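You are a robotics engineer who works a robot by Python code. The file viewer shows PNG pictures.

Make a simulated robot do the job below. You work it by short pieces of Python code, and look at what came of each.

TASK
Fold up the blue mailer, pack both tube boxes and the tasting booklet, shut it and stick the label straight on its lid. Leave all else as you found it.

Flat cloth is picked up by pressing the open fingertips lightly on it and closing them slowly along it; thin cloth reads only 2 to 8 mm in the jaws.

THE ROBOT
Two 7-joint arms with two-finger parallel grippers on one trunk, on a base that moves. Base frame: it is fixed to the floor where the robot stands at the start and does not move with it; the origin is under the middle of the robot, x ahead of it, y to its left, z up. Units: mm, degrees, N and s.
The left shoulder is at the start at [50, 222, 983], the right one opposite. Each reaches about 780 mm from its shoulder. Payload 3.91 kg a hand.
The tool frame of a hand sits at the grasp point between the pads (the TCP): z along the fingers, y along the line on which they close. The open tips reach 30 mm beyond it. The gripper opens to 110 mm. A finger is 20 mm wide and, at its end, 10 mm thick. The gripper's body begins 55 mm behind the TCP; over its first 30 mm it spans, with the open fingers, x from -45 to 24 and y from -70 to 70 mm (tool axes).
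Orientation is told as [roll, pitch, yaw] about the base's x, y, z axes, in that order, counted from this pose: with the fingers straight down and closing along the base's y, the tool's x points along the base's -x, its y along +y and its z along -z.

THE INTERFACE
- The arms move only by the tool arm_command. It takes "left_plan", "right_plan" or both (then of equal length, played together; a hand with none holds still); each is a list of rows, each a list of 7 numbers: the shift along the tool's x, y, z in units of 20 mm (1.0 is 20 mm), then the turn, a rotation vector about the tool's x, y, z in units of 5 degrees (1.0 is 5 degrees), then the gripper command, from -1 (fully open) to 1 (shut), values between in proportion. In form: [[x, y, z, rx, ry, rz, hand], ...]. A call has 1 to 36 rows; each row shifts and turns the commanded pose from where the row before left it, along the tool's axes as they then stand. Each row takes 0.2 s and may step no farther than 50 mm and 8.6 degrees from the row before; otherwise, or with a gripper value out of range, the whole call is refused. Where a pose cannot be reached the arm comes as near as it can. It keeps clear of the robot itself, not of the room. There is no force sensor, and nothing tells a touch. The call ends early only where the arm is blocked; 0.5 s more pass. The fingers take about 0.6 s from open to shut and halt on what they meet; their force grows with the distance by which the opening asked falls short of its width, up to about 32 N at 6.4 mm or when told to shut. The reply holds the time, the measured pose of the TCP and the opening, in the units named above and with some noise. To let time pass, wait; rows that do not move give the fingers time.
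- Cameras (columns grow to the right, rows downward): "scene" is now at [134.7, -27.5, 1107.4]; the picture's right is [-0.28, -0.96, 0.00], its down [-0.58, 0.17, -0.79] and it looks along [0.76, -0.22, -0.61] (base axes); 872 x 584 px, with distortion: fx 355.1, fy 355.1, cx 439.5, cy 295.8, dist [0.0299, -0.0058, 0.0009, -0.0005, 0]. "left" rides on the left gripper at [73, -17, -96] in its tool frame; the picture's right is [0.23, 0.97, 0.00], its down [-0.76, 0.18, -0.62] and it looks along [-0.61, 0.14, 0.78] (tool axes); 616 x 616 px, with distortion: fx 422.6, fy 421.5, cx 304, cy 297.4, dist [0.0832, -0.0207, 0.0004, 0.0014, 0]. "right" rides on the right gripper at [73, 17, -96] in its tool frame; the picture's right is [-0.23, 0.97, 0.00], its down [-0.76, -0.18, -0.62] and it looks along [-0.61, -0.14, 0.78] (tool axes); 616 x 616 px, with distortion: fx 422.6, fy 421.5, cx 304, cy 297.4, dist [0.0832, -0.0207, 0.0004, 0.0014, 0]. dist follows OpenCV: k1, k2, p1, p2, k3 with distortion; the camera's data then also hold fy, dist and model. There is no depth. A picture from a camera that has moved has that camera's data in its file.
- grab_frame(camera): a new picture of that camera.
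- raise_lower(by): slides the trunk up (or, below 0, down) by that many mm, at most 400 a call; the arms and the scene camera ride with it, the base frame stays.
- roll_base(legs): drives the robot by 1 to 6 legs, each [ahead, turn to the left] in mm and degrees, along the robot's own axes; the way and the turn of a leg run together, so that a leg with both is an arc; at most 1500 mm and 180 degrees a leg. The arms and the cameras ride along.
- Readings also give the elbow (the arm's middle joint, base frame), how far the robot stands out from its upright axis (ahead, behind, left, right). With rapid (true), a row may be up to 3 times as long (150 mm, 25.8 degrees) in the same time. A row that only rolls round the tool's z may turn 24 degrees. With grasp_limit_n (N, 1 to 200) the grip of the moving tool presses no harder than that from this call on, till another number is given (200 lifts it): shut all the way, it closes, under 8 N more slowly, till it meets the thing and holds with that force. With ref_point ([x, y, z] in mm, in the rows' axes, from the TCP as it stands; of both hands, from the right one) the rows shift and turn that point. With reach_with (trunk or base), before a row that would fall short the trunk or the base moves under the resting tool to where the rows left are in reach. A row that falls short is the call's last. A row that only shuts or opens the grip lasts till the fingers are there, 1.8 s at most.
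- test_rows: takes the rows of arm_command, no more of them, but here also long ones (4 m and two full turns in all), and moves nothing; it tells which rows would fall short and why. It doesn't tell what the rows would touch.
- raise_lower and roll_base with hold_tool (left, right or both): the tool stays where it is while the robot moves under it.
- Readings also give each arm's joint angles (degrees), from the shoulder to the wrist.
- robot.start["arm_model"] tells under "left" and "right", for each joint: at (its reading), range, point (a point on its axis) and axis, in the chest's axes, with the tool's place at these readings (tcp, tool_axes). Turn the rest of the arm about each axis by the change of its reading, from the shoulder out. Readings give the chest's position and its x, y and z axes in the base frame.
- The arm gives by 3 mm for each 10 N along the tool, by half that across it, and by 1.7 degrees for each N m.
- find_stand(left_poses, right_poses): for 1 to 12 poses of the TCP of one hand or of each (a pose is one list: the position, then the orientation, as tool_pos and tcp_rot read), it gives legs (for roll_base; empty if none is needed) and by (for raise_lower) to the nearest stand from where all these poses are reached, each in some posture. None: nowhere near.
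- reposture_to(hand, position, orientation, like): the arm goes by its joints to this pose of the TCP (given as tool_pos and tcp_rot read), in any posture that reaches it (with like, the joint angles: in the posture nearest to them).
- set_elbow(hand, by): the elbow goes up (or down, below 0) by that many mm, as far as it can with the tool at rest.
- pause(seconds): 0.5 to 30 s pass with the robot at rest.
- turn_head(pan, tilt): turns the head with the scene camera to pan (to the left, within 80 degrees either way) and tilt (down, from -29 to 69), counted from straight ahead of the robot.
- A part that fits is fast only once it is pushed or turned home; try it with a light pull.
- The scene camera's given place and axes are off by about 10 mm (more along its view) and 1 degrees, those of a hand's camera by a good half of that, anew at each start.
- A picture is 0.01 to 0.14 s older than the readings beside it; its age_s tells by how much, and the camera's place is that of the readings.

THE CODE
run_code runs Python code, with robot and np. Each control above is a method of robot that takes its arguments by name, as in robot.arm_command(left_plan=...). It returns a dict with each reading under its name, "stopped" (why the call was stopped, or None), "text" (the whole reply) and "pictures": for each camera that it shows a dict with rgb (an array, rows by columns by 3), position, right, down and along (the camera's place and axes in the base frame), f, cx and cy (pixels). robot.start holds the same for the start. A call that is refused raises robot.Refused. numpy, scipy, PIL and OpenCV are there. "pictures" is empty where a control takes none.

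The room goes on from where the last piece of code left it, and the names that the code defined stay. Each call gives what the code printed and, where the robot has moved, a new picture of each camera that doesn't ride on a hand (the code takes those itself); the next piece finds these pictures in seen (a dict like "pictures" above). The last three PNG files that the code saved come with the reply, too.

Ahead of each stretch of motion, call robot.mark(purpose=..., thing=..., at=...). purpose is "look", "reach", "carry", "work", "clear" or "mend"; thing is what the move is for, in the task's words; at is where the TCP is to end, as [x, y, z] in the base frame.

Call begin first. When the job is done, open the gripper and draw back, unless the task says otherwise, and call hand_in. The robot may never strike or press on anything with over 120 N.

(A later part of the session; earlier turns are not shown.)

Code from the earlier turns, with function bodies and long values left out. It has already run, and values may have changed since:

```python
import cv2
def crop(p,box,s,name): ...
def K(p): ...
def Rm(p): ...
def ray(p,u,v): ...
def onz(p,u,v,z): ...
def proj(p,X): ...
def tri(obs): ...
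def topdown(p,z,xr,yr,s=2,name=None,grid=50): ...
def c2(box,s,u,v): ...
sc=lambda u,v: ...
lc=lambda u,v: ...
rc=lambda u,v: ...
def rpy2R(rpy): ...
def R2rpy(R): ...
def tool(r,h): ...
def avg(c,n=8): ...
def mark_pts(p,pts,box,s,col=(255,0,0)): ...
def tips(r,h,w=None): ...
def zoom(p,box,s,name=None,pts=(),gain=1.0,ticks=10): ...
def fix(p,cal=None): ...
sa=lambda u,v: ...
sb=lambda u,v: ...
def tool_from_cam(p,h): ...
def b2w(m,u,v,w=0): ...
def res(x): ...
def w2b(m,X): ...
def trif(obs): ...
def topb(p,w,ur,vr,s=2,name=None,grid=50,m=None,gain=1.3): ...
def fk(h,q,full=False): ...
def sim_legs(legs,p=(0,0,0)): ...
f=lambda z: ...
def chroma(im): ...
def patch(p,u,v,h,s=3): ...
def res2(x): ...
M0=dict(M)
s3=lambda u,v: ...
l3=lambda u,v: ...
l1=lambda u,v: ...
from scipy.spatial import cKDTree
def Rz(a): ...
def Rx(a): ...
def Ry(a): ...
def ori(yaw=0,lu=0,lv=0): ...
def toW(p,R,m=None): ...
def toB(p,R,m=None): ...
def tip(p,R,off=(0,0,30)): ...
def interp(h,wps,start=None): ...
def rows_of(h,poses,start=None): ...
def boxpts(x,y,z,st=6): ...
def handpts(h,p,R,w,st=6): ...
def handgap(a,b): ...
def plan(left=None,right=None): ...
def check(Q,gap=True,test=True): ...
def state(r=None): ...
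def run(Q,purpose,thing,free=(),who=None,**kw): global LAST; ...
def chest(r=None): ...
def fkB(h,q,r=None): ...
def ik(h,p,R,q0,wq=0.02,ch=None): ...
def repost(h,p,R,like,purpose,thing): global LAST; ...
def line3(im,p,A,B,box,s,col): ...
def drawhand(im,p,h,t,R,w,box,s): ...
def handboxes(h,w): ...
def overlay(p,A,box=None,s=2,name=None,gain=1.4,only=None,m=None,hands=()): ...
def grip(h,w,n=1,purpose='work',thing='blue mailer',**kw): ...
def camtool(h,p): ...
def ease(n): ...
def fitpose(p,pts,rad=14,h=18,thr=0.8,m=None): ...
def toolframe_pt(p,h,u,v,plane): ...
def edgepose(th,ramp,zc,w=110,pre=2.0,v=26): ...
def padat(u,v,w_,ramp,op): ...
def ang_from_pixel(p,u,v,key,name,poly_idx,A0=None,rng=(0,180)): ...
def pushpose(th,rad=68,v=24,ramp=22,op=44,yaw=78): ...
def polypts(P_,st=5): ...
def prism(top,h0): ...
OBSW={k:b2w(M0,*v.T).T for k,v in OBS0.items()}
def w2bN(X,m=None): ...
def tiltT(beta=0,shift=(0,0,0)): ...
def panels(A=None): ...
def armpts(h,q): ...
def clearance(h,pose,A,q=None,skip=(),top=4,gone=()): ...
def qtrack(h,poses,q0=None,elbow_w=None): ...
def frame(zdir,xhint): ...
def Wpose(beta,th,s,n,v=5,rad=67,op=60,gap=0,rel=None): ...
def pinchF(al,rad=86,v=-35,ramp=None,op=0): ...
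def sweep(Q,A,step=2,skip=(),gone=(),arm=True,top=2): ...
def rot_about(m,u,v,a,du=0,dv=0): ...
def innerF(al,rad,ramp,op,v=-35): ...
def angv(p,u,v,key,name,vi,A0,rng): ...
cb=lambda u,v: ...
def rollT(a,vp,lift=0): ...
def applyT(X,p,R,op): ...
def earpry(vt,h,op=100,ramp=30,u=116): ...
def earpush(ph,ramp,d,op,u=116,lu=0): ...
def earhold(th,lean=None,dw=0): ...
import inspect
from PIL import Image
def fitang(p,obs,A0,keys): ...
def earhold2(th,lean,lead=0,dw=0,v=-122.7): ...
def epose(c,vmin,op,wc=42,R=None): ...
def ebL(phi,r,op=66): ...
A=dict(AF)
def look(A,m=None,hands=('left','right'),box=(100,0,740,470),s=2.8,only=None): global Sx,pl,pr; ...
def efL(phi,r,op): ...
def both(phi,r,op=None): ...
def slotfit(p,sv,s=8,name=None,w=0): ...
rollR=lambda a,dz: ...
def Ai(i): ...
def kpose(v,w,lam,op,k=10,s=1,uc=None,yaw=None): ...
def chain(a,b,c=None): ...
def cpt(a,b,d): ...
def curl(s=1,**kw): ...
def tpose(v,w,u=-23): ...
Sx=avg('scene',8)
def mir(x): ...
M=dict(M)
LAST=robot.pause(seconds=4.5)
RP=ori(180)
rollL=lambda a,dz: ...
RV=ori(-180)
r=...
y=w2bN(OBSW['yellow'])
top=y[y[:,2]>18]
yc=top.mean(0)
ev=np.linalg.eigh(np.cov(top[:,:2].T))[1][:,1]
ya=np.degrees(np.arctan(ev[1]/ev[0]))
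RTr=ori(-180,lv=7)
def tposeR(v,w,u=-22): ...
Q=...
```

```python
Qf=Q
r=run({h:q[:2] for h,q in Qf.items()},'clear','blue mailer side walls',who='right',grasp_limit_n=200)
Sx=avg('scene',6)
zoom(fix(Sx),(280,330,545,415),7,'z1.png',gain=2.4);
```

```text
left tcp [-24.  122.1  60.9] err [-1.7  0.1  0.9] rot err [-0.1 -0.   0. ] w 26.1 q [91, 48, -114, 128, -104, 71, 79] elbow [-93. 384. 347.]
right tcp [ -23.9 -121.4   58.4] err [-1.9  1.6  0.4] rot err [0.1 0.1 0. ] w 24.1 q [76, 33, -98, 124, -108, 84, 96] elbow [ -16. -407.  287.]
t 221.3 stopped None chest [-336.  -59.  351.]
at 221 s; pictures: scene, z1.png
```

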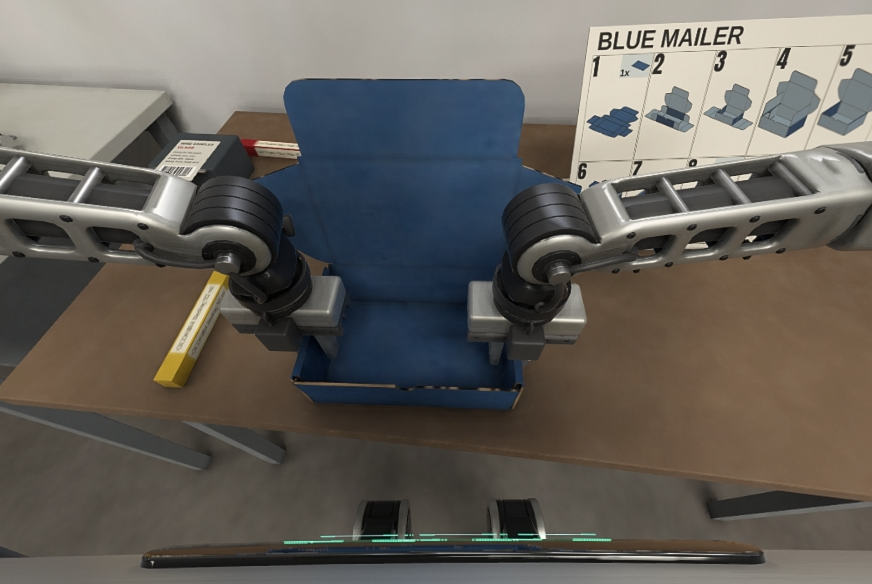

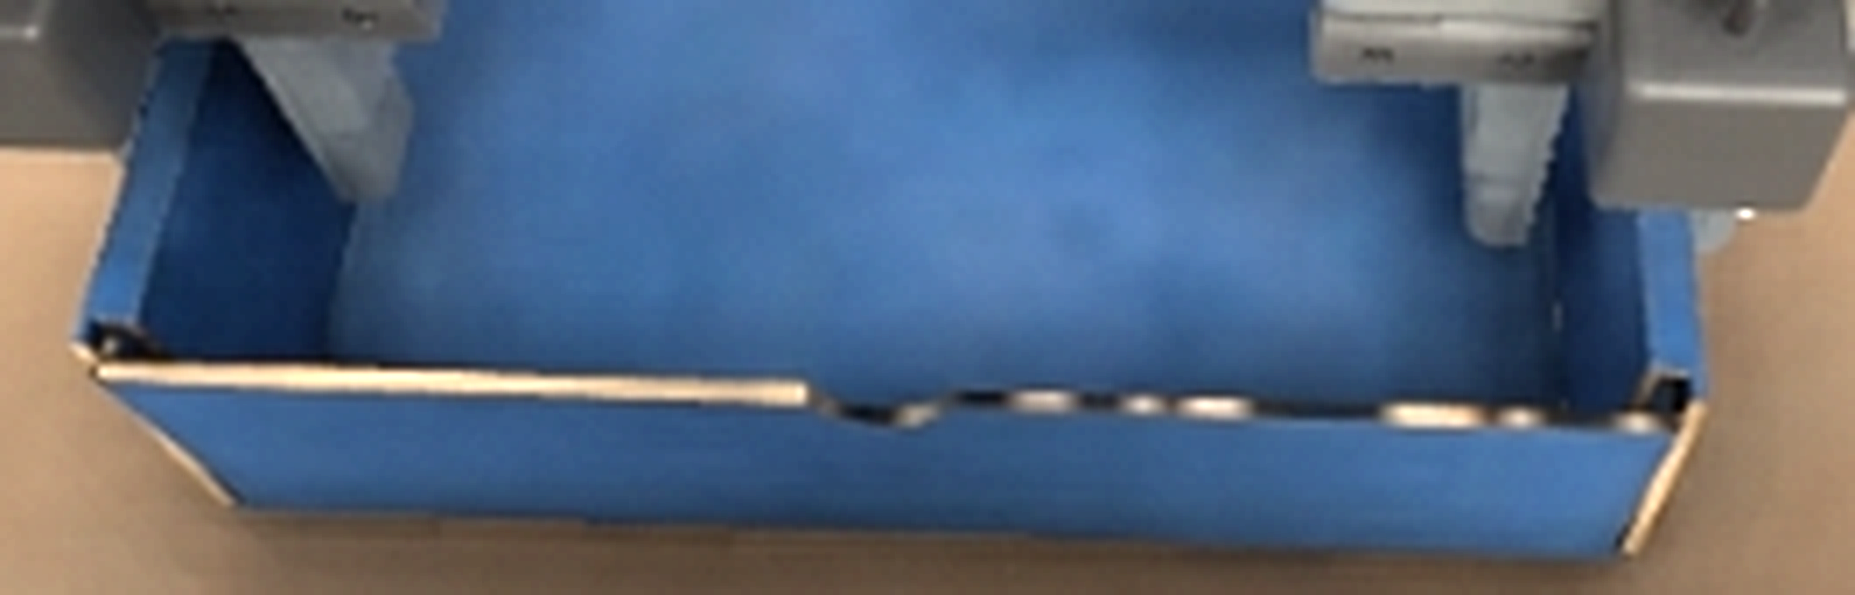

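```python
r=run({h:q[2:] for h,q in Qf.items()},'work','blue mailer right tabs',who='right')
Sx=avg('scene',6); pl=avg('left',3)
q=fix(Sx); ql=fix(pl)
a=topb(q,21,(-100,150),(250,380),3.5,None,grid=50); b=topb(ql,21,(-100,150),(250,380),3.5,None,grid=50,gain=1)
Image.fromarray(np.hstack([a,b,cv2.resize(pl['rgb'].astype(np.uint8),(a.shape[0],a.shape[0]))])).save('y.png')
overlay(Sx,A,(60,0,700,470),2.8,'o2.png');
```

```text
left tcp [ 28.6 310.2  83.4] err [-1.9 -2.1 -1.6] rot err [ 0.   0.2 -0. ] w 54.7 q [97, 73, -114, 111, -94, 74, 34] elbow [-208.  452.  357.]
right tcp [ -22.2 -118.4  108.4] err [-0.2  1.   9.7] rot err [-0.1 -0.3  0.1] w 0.0 q [83, 27, -95, 123, -99, 94, 99] elbow [   4. -383.  317.]
t 224.1 stopped None chest [-337.  -60.  353.]
at 224 s; pictures: scene, y.png, o2.png
```

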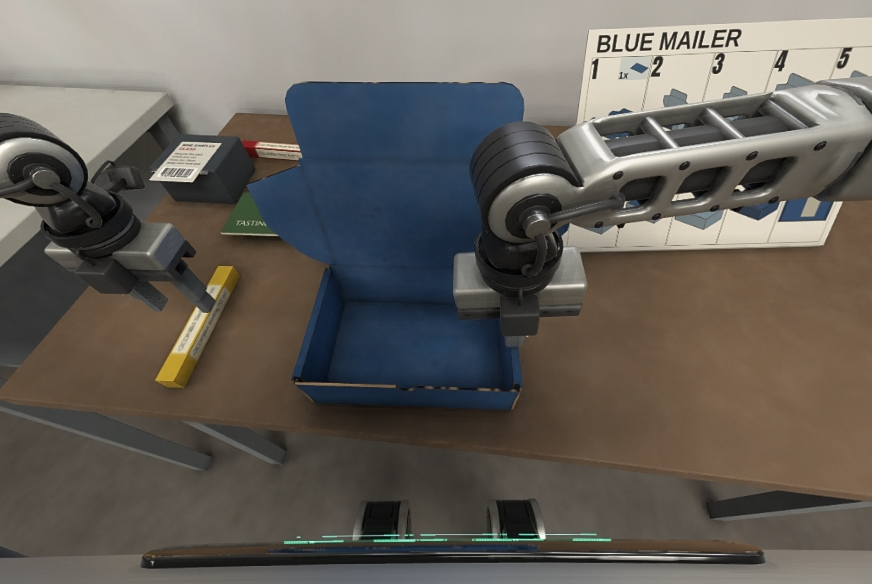

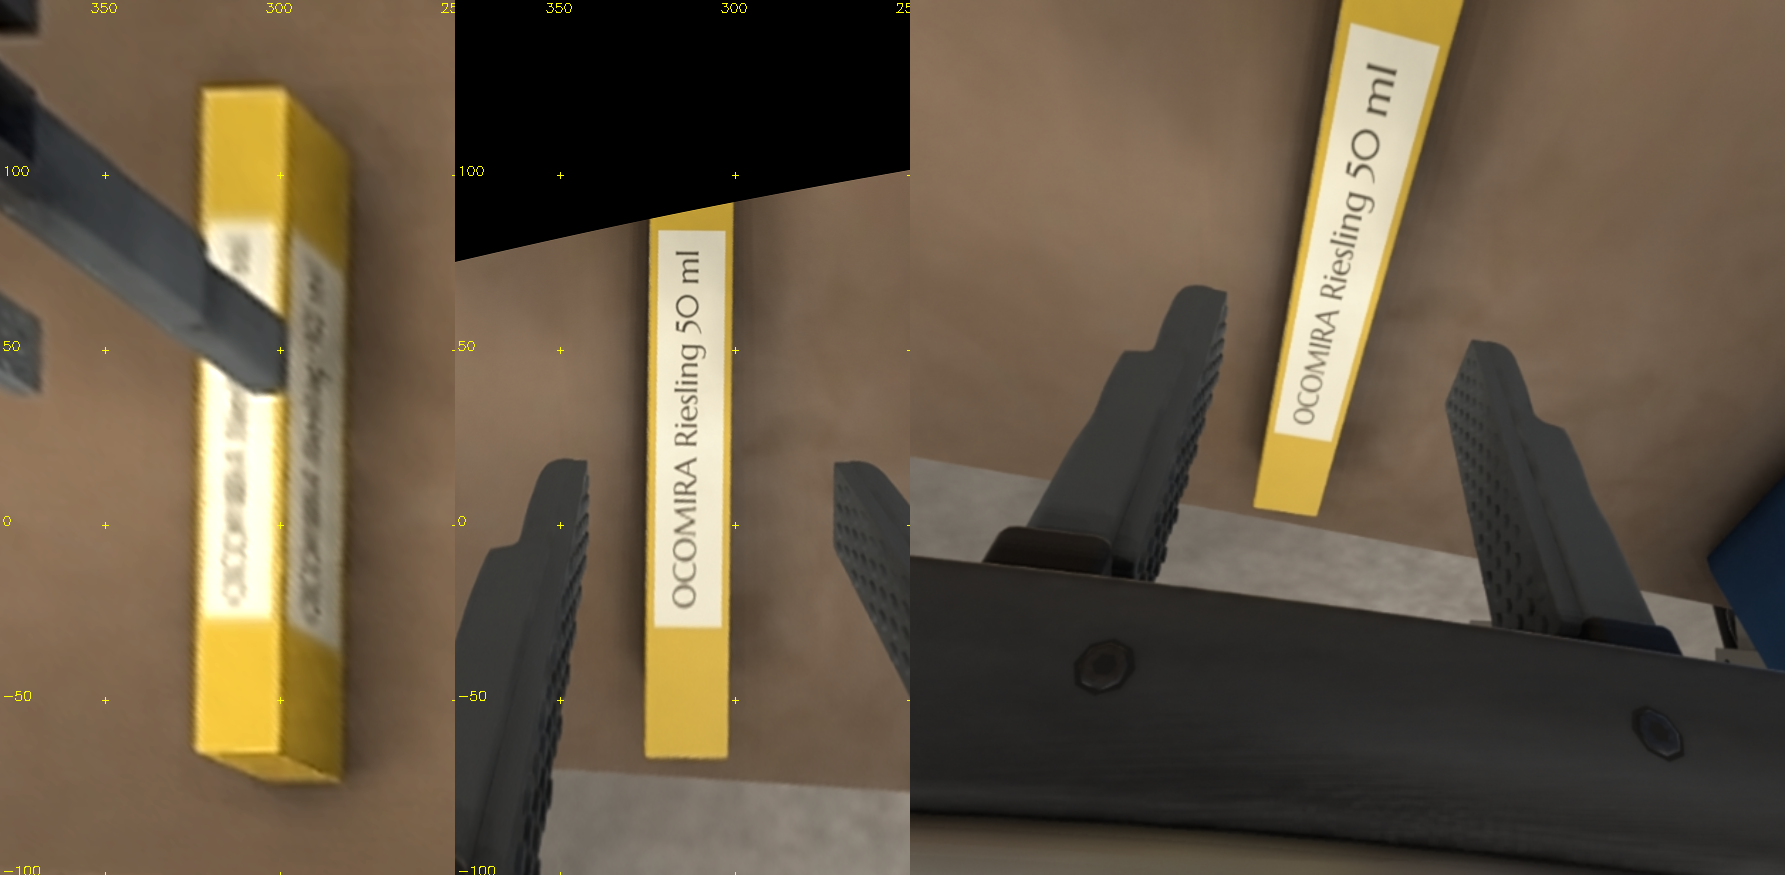

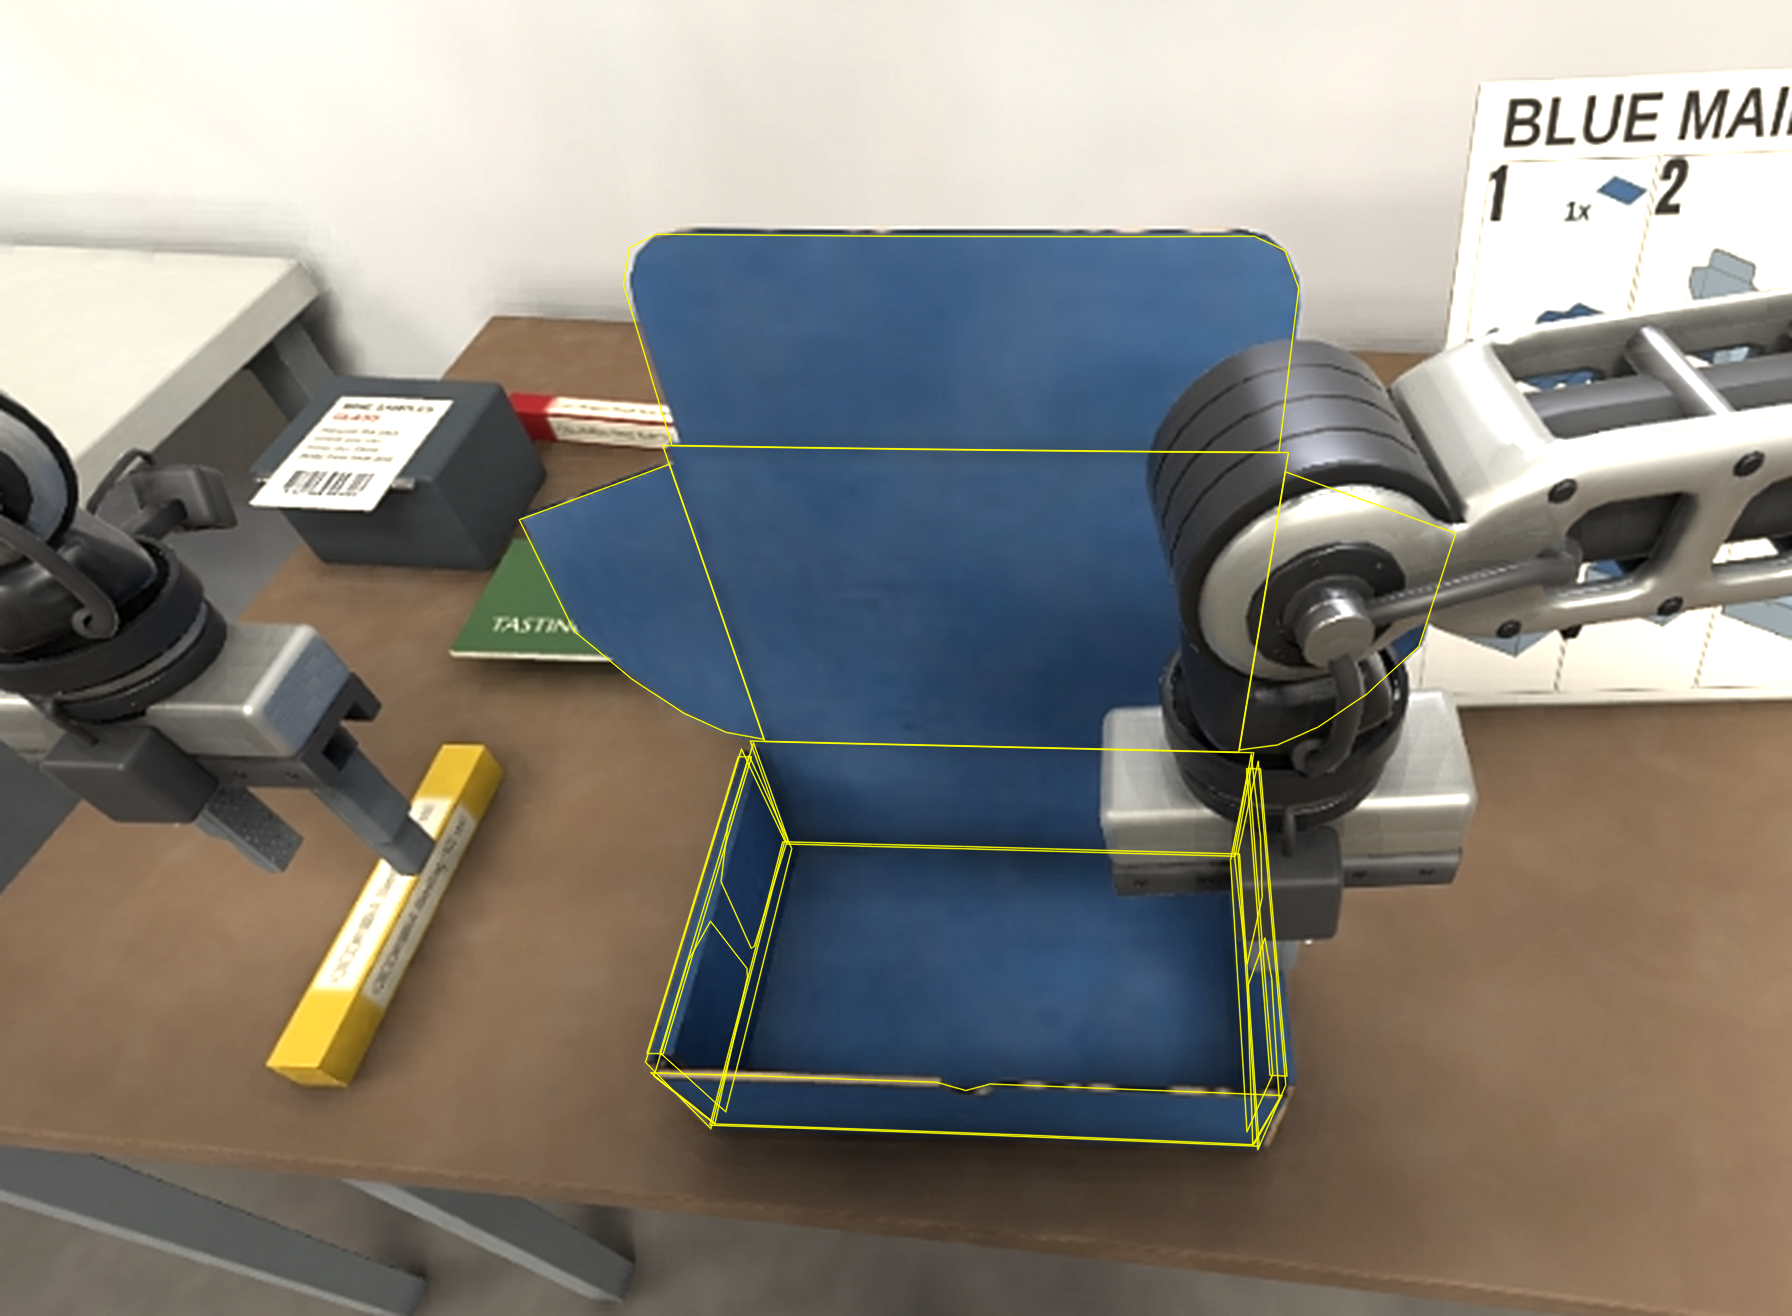

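```python
for k in ('red','book','disp','card'):
    y=w2bN(OBSW[k]); print(k,y.min(0).round(),y.max(0).round(),y.mean(0).round())
print(M['yaw'],M0['yaw'])
def pose6(p,R):
    pw,Rw=toW(np.array(p,float),R); return [float(a) for a in pw]+[float(a) for a in R2rpy(Rw)]
rc=w2bN(OBSW['red']).mean(0)
for lean in (0,15,25,35):
    R=ori(90,lu=-lean); p=np.array([rc[0],rc[1],8])-R@[0,0,22]
    print(lean,robot.find_stand(left_poses=[pose6(p,R),pose6([25,0,33],ori(90))])['text'])
# table outline
q=fix(Sx)
for X,Y in((493,317),(245,612),(0,1133),(700,1215),(1790,1310),(1400,352)):
    print(w2b(M,onz(q,60+X/2.8,Y/2.8,M['z']-2)).round())
print(LAST['text'])
```

```text
red [434. 224.  -1.] [469. 415.  21.] [451. 320.  13.]
book [198. 200.  -1.] [304. 350.  19.] [250. 275.  14.]
disp [299. 372.  -1.] [401. 492.  70.] [350. 432.  43.]
card [ 191. -653.   -1.] [ 404. -210.  262.] [ 283. -432.   88.]
-11.12757726863434 -6.359045317119554
0 legs: None
by: None
15 legs: [[0.0, -90.0], [-225.0, 0.0], [0.0, 30.0]]
by: -100.0
25 legs: [[0.0, 45.0], [106.1, 0.0], [0.0, -60.0]]
by: -200.0
35 legs: [[0.0, 45.0], [106.1, 0.0], [0.0, -60.0]]
by: -200.0
[622. 492.  -2.]
[250. 517.  -2.]
[-92. 447.  -2.]
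[-118.  119.   -2.]
[-134. -333.   -2.]
[ 578. -283.   -2.]
t: 224.1
left_tool_pos: [711.9, 70.0, 865.0]
left_tcp_rot: [0.0, -0.2, 168.4]
left_grip_width: 54.7
left_joint angles: [97.1, 73.4, -113.9, 110.7, -94.1, 73.5, 34.0]
left_elbow: [506.9, 254.6, 1138.1]
right_tool_pos: [579.4, -340.7, 890.0]
right_tcp_rot: [7.1, 0.3, 169.0]
right_grip_width: 0.0
right_joint angles: [82.7, 27.1, -94.7, 122.9, -98.9, 93.9, 99.1]
right_elbow: [553.7, -605.1, 1098.1]
left joints allow a turn about the tool's z of: [200.0, -130.0]
right joints allow a turn about the tool's z of: [80.0, -270.0]
trunk travel left (down, up): [-375.0, 107.0]
robot x, y, heading: [283.9, -221.0, -8.0]
stands out: [483.0, 293.0, 568.0, 397.0]
chest position: [281.7, -222.4, 1134.2]
chest axes: [[0.99, -0.141, 0.0014], [0.141, 0.99, -0.0001], [-0.0013, 0.0003, 1.0]]
head pan, tilt: [0.1, 55.0]
at 224 s; pictures: scene
```

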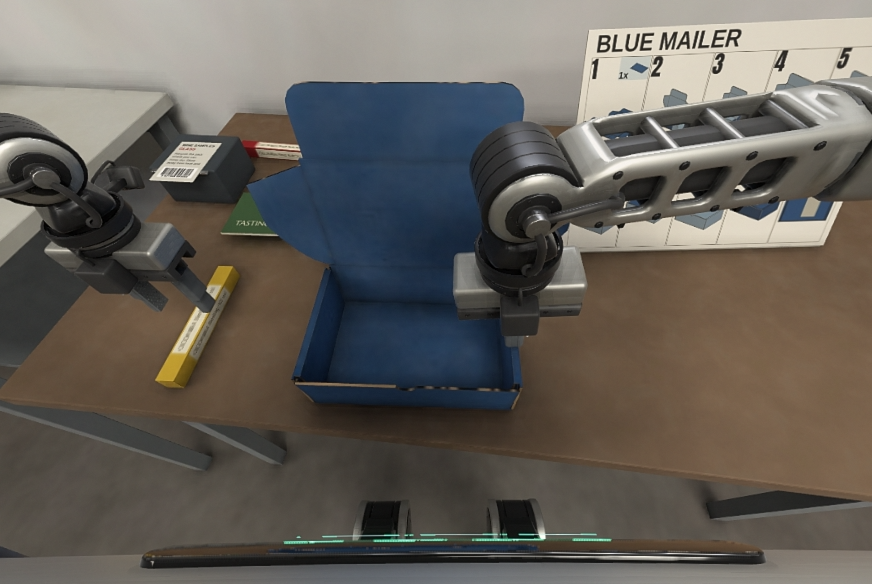

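```python
print(robot.start['text'][:1200] if 'text' in robot.start else robot.start.keys())
pr=avg('right',2); pl=avg('left',2)
Image.fromarray(np.hstack([pl['rgb'],pr['rgb']]).astype(np.uint8)).resize((1848,924)).save('h.png')
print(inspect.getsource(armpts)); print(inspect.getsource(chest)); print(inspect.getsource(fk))
am=robot.start['arm_model']['left']; print(am)
```

```text
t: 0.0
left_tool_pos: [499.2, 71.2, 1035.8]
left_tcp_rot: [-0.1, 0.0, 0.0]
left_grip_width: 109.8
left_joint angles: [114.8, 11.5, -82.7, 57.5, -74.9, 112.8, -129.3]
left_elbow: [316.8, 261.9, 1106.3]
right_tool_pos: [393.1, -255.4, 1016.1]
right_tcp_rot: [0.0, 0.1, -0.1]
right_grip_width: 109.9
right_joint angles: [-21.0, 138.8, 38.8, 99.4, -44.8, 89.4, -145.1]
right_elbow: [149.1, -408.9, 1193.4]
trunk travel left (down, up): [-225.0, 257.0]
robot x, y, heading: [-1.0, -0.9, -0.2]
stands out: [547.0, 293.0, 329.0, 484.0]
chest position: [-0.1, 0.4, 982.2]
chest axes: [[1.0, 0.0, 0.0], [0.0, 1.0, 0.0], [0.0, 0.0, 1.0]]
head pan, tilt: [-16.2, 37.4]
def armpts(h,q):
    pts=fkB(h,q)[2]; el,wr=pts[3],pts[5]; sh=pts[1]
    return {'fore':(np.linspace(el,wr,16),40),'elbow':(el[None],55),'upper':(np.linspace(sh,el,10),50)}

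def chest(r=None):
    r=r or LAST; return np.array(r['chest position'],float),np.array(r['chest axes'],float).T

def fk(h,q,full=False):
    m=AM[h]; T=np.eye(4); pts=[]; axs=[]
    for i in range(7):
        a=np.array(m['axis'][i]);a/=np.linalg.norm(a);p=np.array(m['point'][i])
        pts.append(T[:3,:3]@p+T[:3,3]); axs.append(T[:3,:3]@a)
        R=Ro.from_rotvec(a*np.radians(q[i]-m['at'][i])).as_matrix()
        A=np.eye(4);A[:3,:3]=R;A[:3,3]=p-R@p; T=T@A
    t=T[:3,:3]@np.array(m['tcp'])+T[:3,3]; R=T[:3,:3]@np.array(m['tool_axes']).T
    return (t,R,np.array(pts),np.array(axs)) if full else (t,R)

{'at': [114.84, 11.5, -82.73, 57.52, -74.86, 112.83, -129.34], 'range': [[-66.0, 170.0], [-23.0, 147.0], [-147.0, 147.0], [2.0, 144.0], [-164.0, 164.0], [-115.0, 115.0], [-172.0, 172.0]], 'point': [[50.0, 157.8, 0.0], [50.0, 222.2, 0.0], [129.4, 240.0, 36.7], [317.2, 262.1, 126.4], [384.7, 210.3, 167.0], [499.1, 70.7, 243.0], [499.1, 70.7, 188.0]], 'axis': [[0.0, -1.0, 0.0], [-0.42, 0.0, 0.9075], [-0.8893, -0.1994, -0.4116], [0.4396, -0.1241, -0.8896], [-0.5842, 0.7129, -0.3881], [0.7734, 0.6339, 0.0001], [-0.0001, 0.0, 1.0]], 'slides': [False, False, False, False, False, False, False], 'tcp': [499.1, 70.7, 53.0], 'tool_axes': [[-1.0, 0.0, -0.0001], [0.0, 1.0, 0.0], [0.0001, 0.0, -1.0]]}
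at 224 s; pictures: h.png
```

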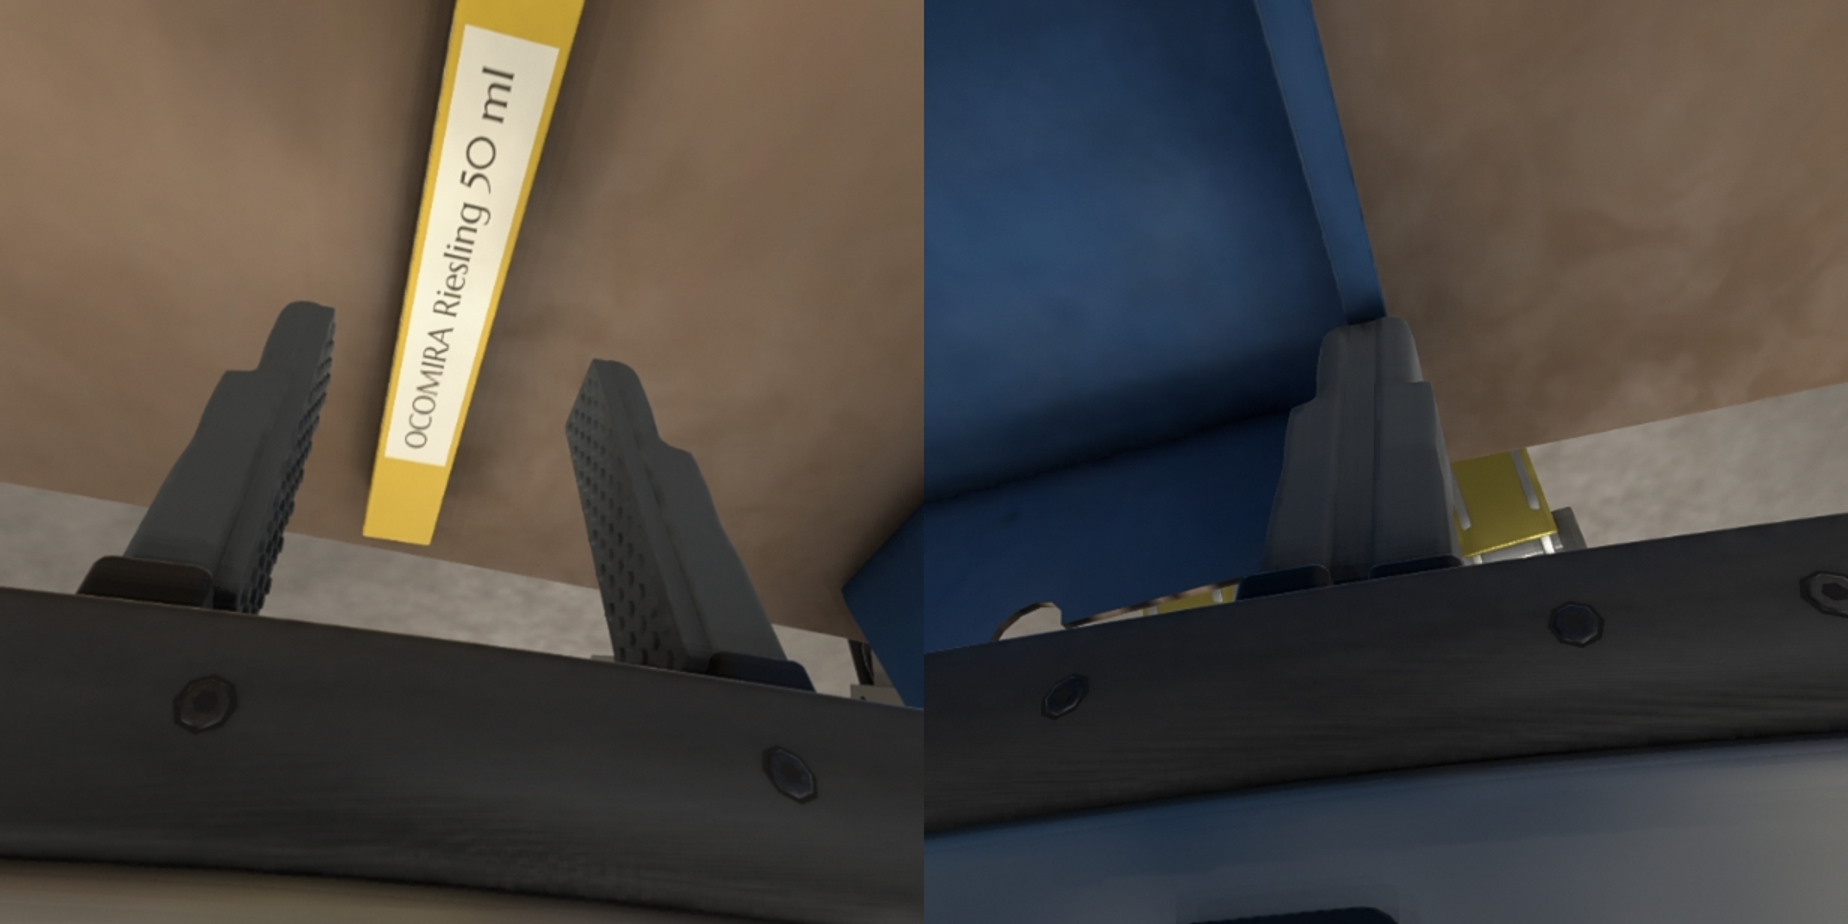

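```python
def fs(p,R,extra=[]):
    t=robot.find_stand(left_poses=[pose6(p,R)]+extra); return t['legs'],t['by']
R=ori(90,lu=-20)
for v in (320,250,180,110,40):
    print(v,[(u,fs([u,v,30],R)) for u in (380,410,440,470)])
print([(w,fs([440,180,w],R)) for w in (80,130,200,300)])
print([(w,fs([520,180,w],R)) for w in (80,130,200,300)])
```

```text
320 [(380, ([[0.0, 45.0], [106.1, 0.0], [0.0, -60.0]], -100.0)), (410, ([[0.0, 76.0], [309.2, 0.0], [0.0, -106.0]], -100.0)), (440, ([[0.0, 76.0], [309.2, 0.0], [0.0, -106.0]], -100.0)), (470, ([[0.0, 76.0], [309.2, 0.0], [0.0, -106.0]], -100.0))]
250 [(380, ([[0.0, 45.0], [106.1, 0.0], [0.0, -60.0]], -100.0)), (410, ([[0.0, 45.0], [106.1, 0.0], [0.0, -60.0]], -100.0)), (440, ([[0.0, 45.0], [106.1, 0.0], [0.0, -60.0]], -100.0)), (470, ([[0.0, -90.0], [-150.0, 0.0], [0.0, 30.0]], -100.0))]
180 [(380, ([[0.0, 45.0], [106.1, 0.0], [0.0, -60.0]], -100.0)), (410, ([[0.0, -90.0], [-75.0, 0.0], [0.0, 30.0]], -100.0)), (440, ([[0.0, -90.0], [-75.0, 0.0], [0.0, 30.0]], -100.0)), (470, ([[0.0, -90.0], [-75.0, 0.0], [0.0, 30.0]], -100.0))]
110 [(380, ([[0.0, -60.0]], 0.0)), (410, ([[0.0, -60.0]], -100.0)), (440, ([[0.0, -60.0]], -100.0)), (470, ([[0.0, -60.0]], -100.0))]
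40 [(380, ([[0.0, -60.0]], 0.0)), (410, ([[0.0, -60.0]], -100.0)), (440, ([[0.0, -60.0]], -100.0)), (470, ([[0.0, -60.0]], -100.0))]
[(80, ([[0.0, -90.0], [-75.0, 0.0], [0.0, 30.0]], -100.0)), (130, ([[0.0, -90.0], [-75.0, 0.0], [0.0, 30.0]], 0.0)), (200, ([[0.0, -90.0], [-75.0, 0.0], [0.0, 30.0]], 0.0)), (300, ([[0.0, -90.0], [-75.0, 0.0], [0.0, 30.0]], 0.0))]
[(80, (None, None)), (130, (None, None)), (200, (None, None)), (300, (None, None))]
at 224 s; pictures: scene
```

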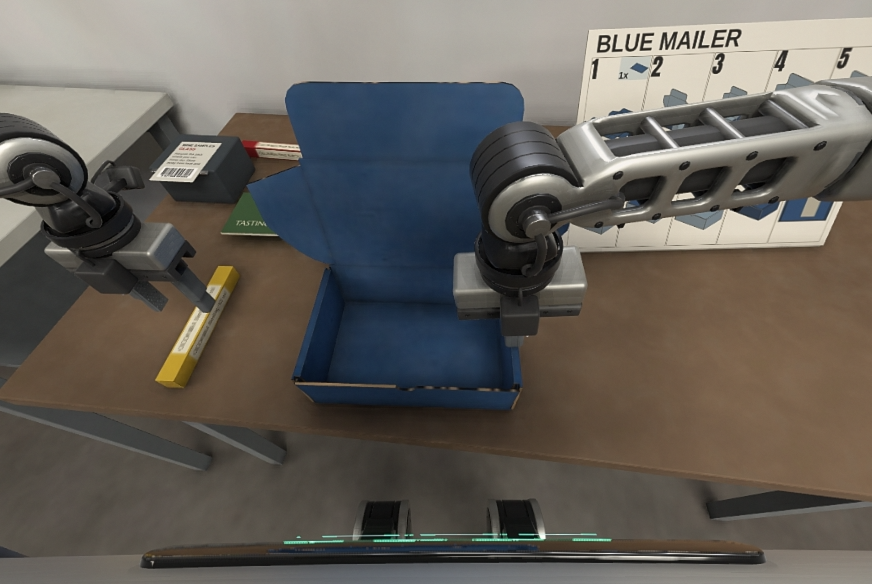

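```python
def stand(dx,dy,dh,dz):
    c,A_=chest(); hd=np.degrees(np.arctan2(A_[1,0],A_[0,0])); return c+Rz(hd)@[dx,dy,0]+[0,0,dz],Rz(hd+dh)
def fkBc(h,q,ch):
    t,R_,pts,ax=fk(h,q,True); return w2bN(pts@ch[1].T+ch[0])
for st_ in [(75,75,-15,-100),(75,75,-15,-150),(65,75,-18,-130),(60,30,-15,-130)]:
    ch=stand(*st_); print(st_,'chest',w2b(M,ch[0]).round())
    q=np.array([100,45,-100,50,-80,80,-60.])
    for nm,p,R in [('red',np.array([451,318,7.])-ori(90,lu=-20)@[0,0,28],ori(90,lu=-20)),('redup',np.array([420,300,130.]),ori(90,lu=-20)),('book',np.array([250,275,40.]),ori(90)),('place',np.array([25,0,33.]),ori(90)),('place2',np.array([-25,0,120.]),ori(90))]:
        q,e=ik('left',p,R,q,ch=ch); pts=fkBc('left',q,ch); print('  ',nm,q.round(),round(e,1),'sh',pts[1].round(),'el',pts[3].round(),'d',np.linalg.norm(pts[5]-pts[1]).round())
```

```text
(75, 75, -15, -100) chest [-266.   19.  253.]
   red [  90.   43. -102.   45.  -86.   62.  -75.] 0.0 sh [-171.  226.  253.] el [ 94. 363. 250.] d 557.0
   redup [ 102.   47. -102.   57.  -89.   73.  -68.] 0.0 sh [-171.  226.  253.] el [ 79. 383. 295.] d 534.0
   book [ 101.   64. -108.   95.  -86.   81.  -48.] 0.0 sh [-171.  226.  253.] el [ 25. 450. 273.] d 425.0
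   place [  96.   23. -102.  126.  -91.   79.   24.] 0.0 sh [-171.  226.  253.] el [123. 265. 279.] d 301.0
   place2 [107.  20. -90. 132. -74.  84.  33.] 0.0 sh [-171.  226.  253.] el [115. 251. 334.] d 275.0
(75, 75, -15, -150) chest [-266.   19.  203.]
   red [  96.   44. -102.   46.  -86.   68.  -76.] 0.0 sh [-171.  226.  203.] el [ 92. 365. 222.] d 555.0
   redup [ 107.   45. -102.   53.  -87.   79.  -71.] 0.0 sh [-171.  226.  203.] el [ 80. 375. 265.] d 542.0
   book [ 107.   64. -107.   95.  -83.   88.  -48.] 0.0 sh [-171.  226.  203.] el [ 21. 451. 239.] d 425.0
   place [ 107.   24. -101.  126.  -80.   78.   22.] 0.0 sh [-171.  226.  203.] el [114. 269. 279.] d 300.0
   place2 [117.  21. -88. 129. -63.  84.  28.] 0.0 sh [-171.  226.  203.] el [ 95. 261. 332.] d 290.0
(65, 75, -18, -130) chest [-276.   19.  223.]
   red [  94.   47. -102.   45.  -86.   66.  -76.] 0.0 sh [-170.  220.  223.] el [ 92. 362. 233.] d 556.0
   redup [ 106.   50. -102.   55.  -88.   77.  -70.] 0.0 sh [-170.  220.  223.] el [ 79. 376. 275.] d 538.0
   book [ 104.   68. -107.   95.  -85.   86.  -49.] 0.0 sh [-170.  220.  223.] el [ 20. 448. 249.] d 424.0
   place [ 102.   28. -101.  128.  -85.   79.   23.] 0.0 sh [-170.  220.  223.] el [119. 268. 276.] d 294.0
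   place2 [113.  25. -89. 131. -67.  84.  31.] 0.0 sh [-170.  220.  223.] el [105. 257. 331.] d 278.0
(60, 30, -15, -130) chest [-279.  -27.  223.]
   red [  92.   40. -100.   29.  -82.   67.  -89.] 0.0 sh [-184.  180.  223.] el [ 89. 302. 225.] d 577.0
   redup [ 104.   45. -101.   44.  -86.   77.  -80.] 0.0 sh [-184.  180.  223.] el [ 70. 329. 273.] d 559.0
   book [ 104.   67. -107.   90.  -85.   86.  -57.] 0.0 sh [-184.  180.  223.] el [ -2. 415. 248.] d 444.0
   place [ 102.   34. -102.  132.  -86.   80.   18.] 0.0 sh [-184.  180.  223.] el [ 94. 276. 273.] d 276.0
   place2 [114.  32. -89. 136. -67.  85.  25.] 0.0 sh [-184.  180.  223.] el [ 81. 268. 328.] d 256.0
at 224 s; pictures: none, as the robot has not moved
```

```python
c=b2w(M,0,-1.2); M=dict(M); M['x'],M['y']=c[0],c[1]
A.update(b=85,f=85,sL=90,iL=180,sR=90,iR=180,efL=90,ebL=90,efR=90,ebR=90)
RY=ori(179.4)
Q=plan(left=[(4,np.array([29.5,314.2,31.]),RY,50)]+[(3,None,None,50)]*0,
       right=[(2,np.array([-22,-128,135.]),ori(-180,lv=3),10),(8,np.array([0,-290,225.]),ori(-125,lv=-25),30)])
check(Q); sweep({'right':Q['right'][2:]},A)
r=run(Q,'reach','yellow tube box',who='left')
r=grip('left',0,1,'reach','yellow tube box',grasp_limit_n=14)
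pl=avg('left',1); Image.fromarray(pl['rgb'].astype(np.uint8)).save('h.png')
```

```text
left 10 max step 18.6 mm 0.0 deg
right 10 max step 32.0 mm 7.7 deg
hand gap ((319, 'body', 'body'), 0) end ((522, 'body', 'tip-1'), 9)
every row is in reach
right [(31, 'cam', 'lid', 0), (32, 'cam', 'dR', 0), (32, 'cam', 'tuck', 0), (42, 'tip-1', 'iR', 0), (85, 'tip-1', 'mR', 2), (100, 'tip+1', 'dR', 4), (104, 'tip-1', 'dR', 4), (107, 'fin+1', 'dR', 4)] q_end [ 85.  83. -75. 128. -67.  80.  -7.]
left tcp [ 29.4 313.3  30.7] err [-0.1 -0.9 -0.3] rot err [0. 0. 0.] w 50.8 q [90, 71, -116, 107, -98, 66, 35] elbow [-195.  445.  344.]
right tcp [  -0.5 -291.   226. ] err [-0.5 -1.   1. ] rot err [ 0.1 -0.1 -0.1] w 30.1 q [85, 84, -74, 128, -67, 80, -8] elbow [-210. -569.  350.]
t 226.6 stopped None chest [-334.  -58.  351.]
left tcp [ 29.4 313.3  31. ] err [-0.1 -0.9  0. ] rot err [0.  0.1 0. ] w 23.7 q [90, 71, -116, 107, -98, 66, 34] elbow [-195.  445.  344.]
right tcp [  -0.7 -290.8  225.7] err [-0.7 -0.8  0.7] rot err [-0.1 -0.2 -0.1] w 30.1 q [85, 84, -74, 128, -67, 80, -8] elbow [-210. -567.  352.]
t 228.3 stopped None chest [-334.  -58.  351.]
at 228 s; pictures: scene, h.png
```

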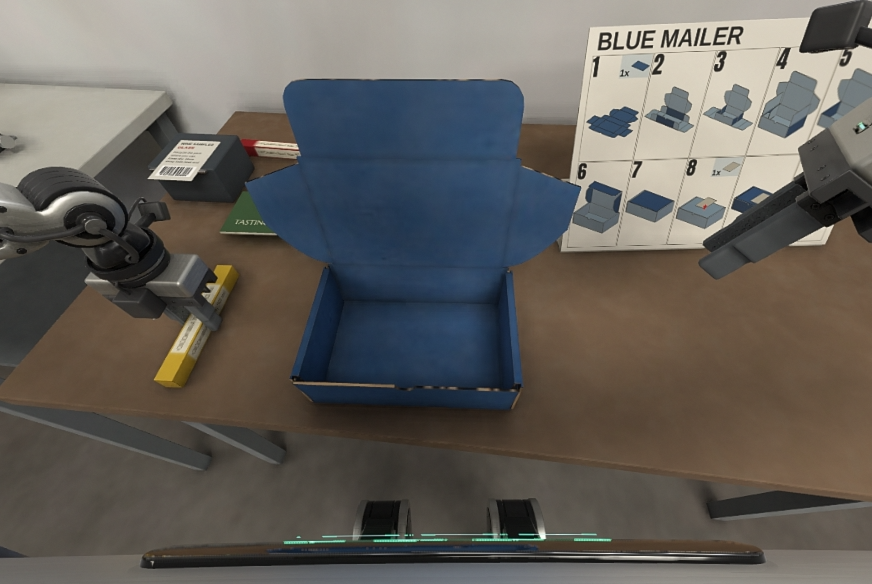

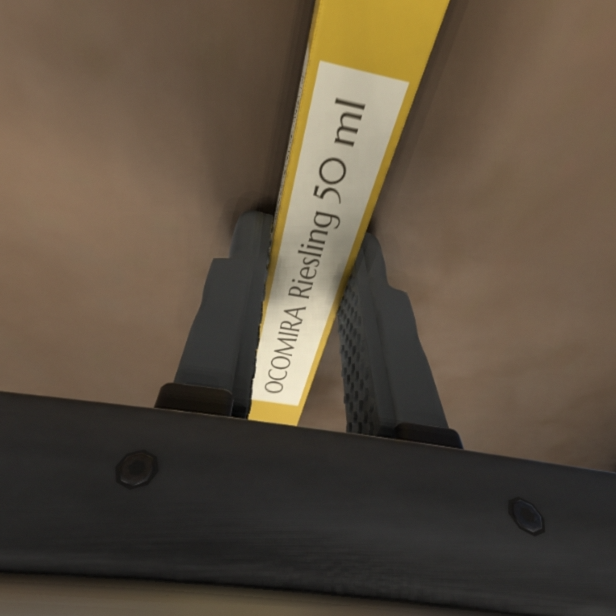

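```python
def heldclear(poses,box,A,gone=()):
    pts=boxpts(*box,st=6); O={k:cKDTree(polypts(v)) for k,v in panels(A).items()}; O.update({k:cKDTree(w2bN(v)) for k,v in OBSW.items() if k not in gone}); best={}
    for i,(pw,Rw,op) in enumerate(poses):
        p,R=toB(pw,Rw); x=pts@R.T+p
        for k,T_ in O.items():
            d=T_.query(x)[0].min()
            if k not in best or d<best[k][0]: best[k]=(round(d),i)
    print('held',sorted([(v,k) for k,v in best.items()])[:7])
Q=plan(left=[(3,np.array([22,310,95.]),ori(165),0),(5,np.array([-12,225,135.]),ori(125),0),(5,np.array([-27,40,133.]),ori(92),0),(2,np.array([-27,1,112.]),ori(90),0),(3,np.array([-27,0,42.]),ori(90),0),(2,np.array([-27,0,33.]),ori(90),0)])
check(Q); sweep(Q,A,gone=['yellow']); heldclear(Q['left'][:-2],((-95,95),(-12,12),(9,33)),A,gone=['yellow'])
```

```text
left 20 max step 43.5 mm 8.0 deg
hand gap ((161, 'cam', 'tip-1'), 15) end ((168, 'cam', 'tip-1'), 19)
every row is in reach
left [(3, 'tip+1', 'base', 19), (3, 'tip-1', 'base', 19), (5, 'tip+1', 'table', 19), (5, 'tip-1', 'table', 19), (27, 'tip+1', 'iL', 10), (27, 'tip+1', 'mL', 10), (27, 'tip+1', 'sL', 10), (27, 'tip-1', 'iL', 10)] q_end [  86.   21. -113.  117. -105.   70.    6.]
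held [((9, 17), 'base'), ((18, 13), 'iL'), ((18, 13), 'mL'), ((20, 13), 'efL'), ((21, 13), 'sL'), ((24, 6), 'dL'), ((24, 15), 'mR')]
at 228 s; pictures: scene
```

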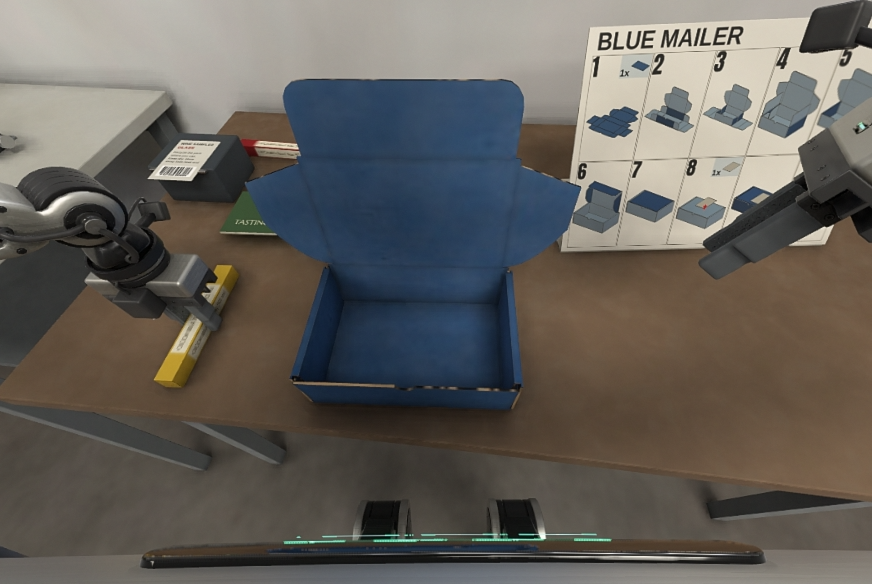

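```python
r=run(Q,'carry','yellow tube box')
look(A)
```

```text
left tcp [-27.2  -3.3  32.3] err [-0.2 -3.3 -0.7] rot err [0.1 0.2 0.1] w 23.6 q [87, 20, -114, 116, -104, 69, 6] elbow [-15. 267. 331.]
right tcp [  -0.8 -290.9  225.7] err [-0.8 -0.9  0.7] rot err [-0.1 -0.2 -0.2] w 30.1 q [86, 84, -75, 128, -67, 80, -8] elbow [-210. -567.  352.]
t 232.6 stopped None chest [-336.  -57.  353.]
at 233 s; pictures: scene, o.png, o2.png
```

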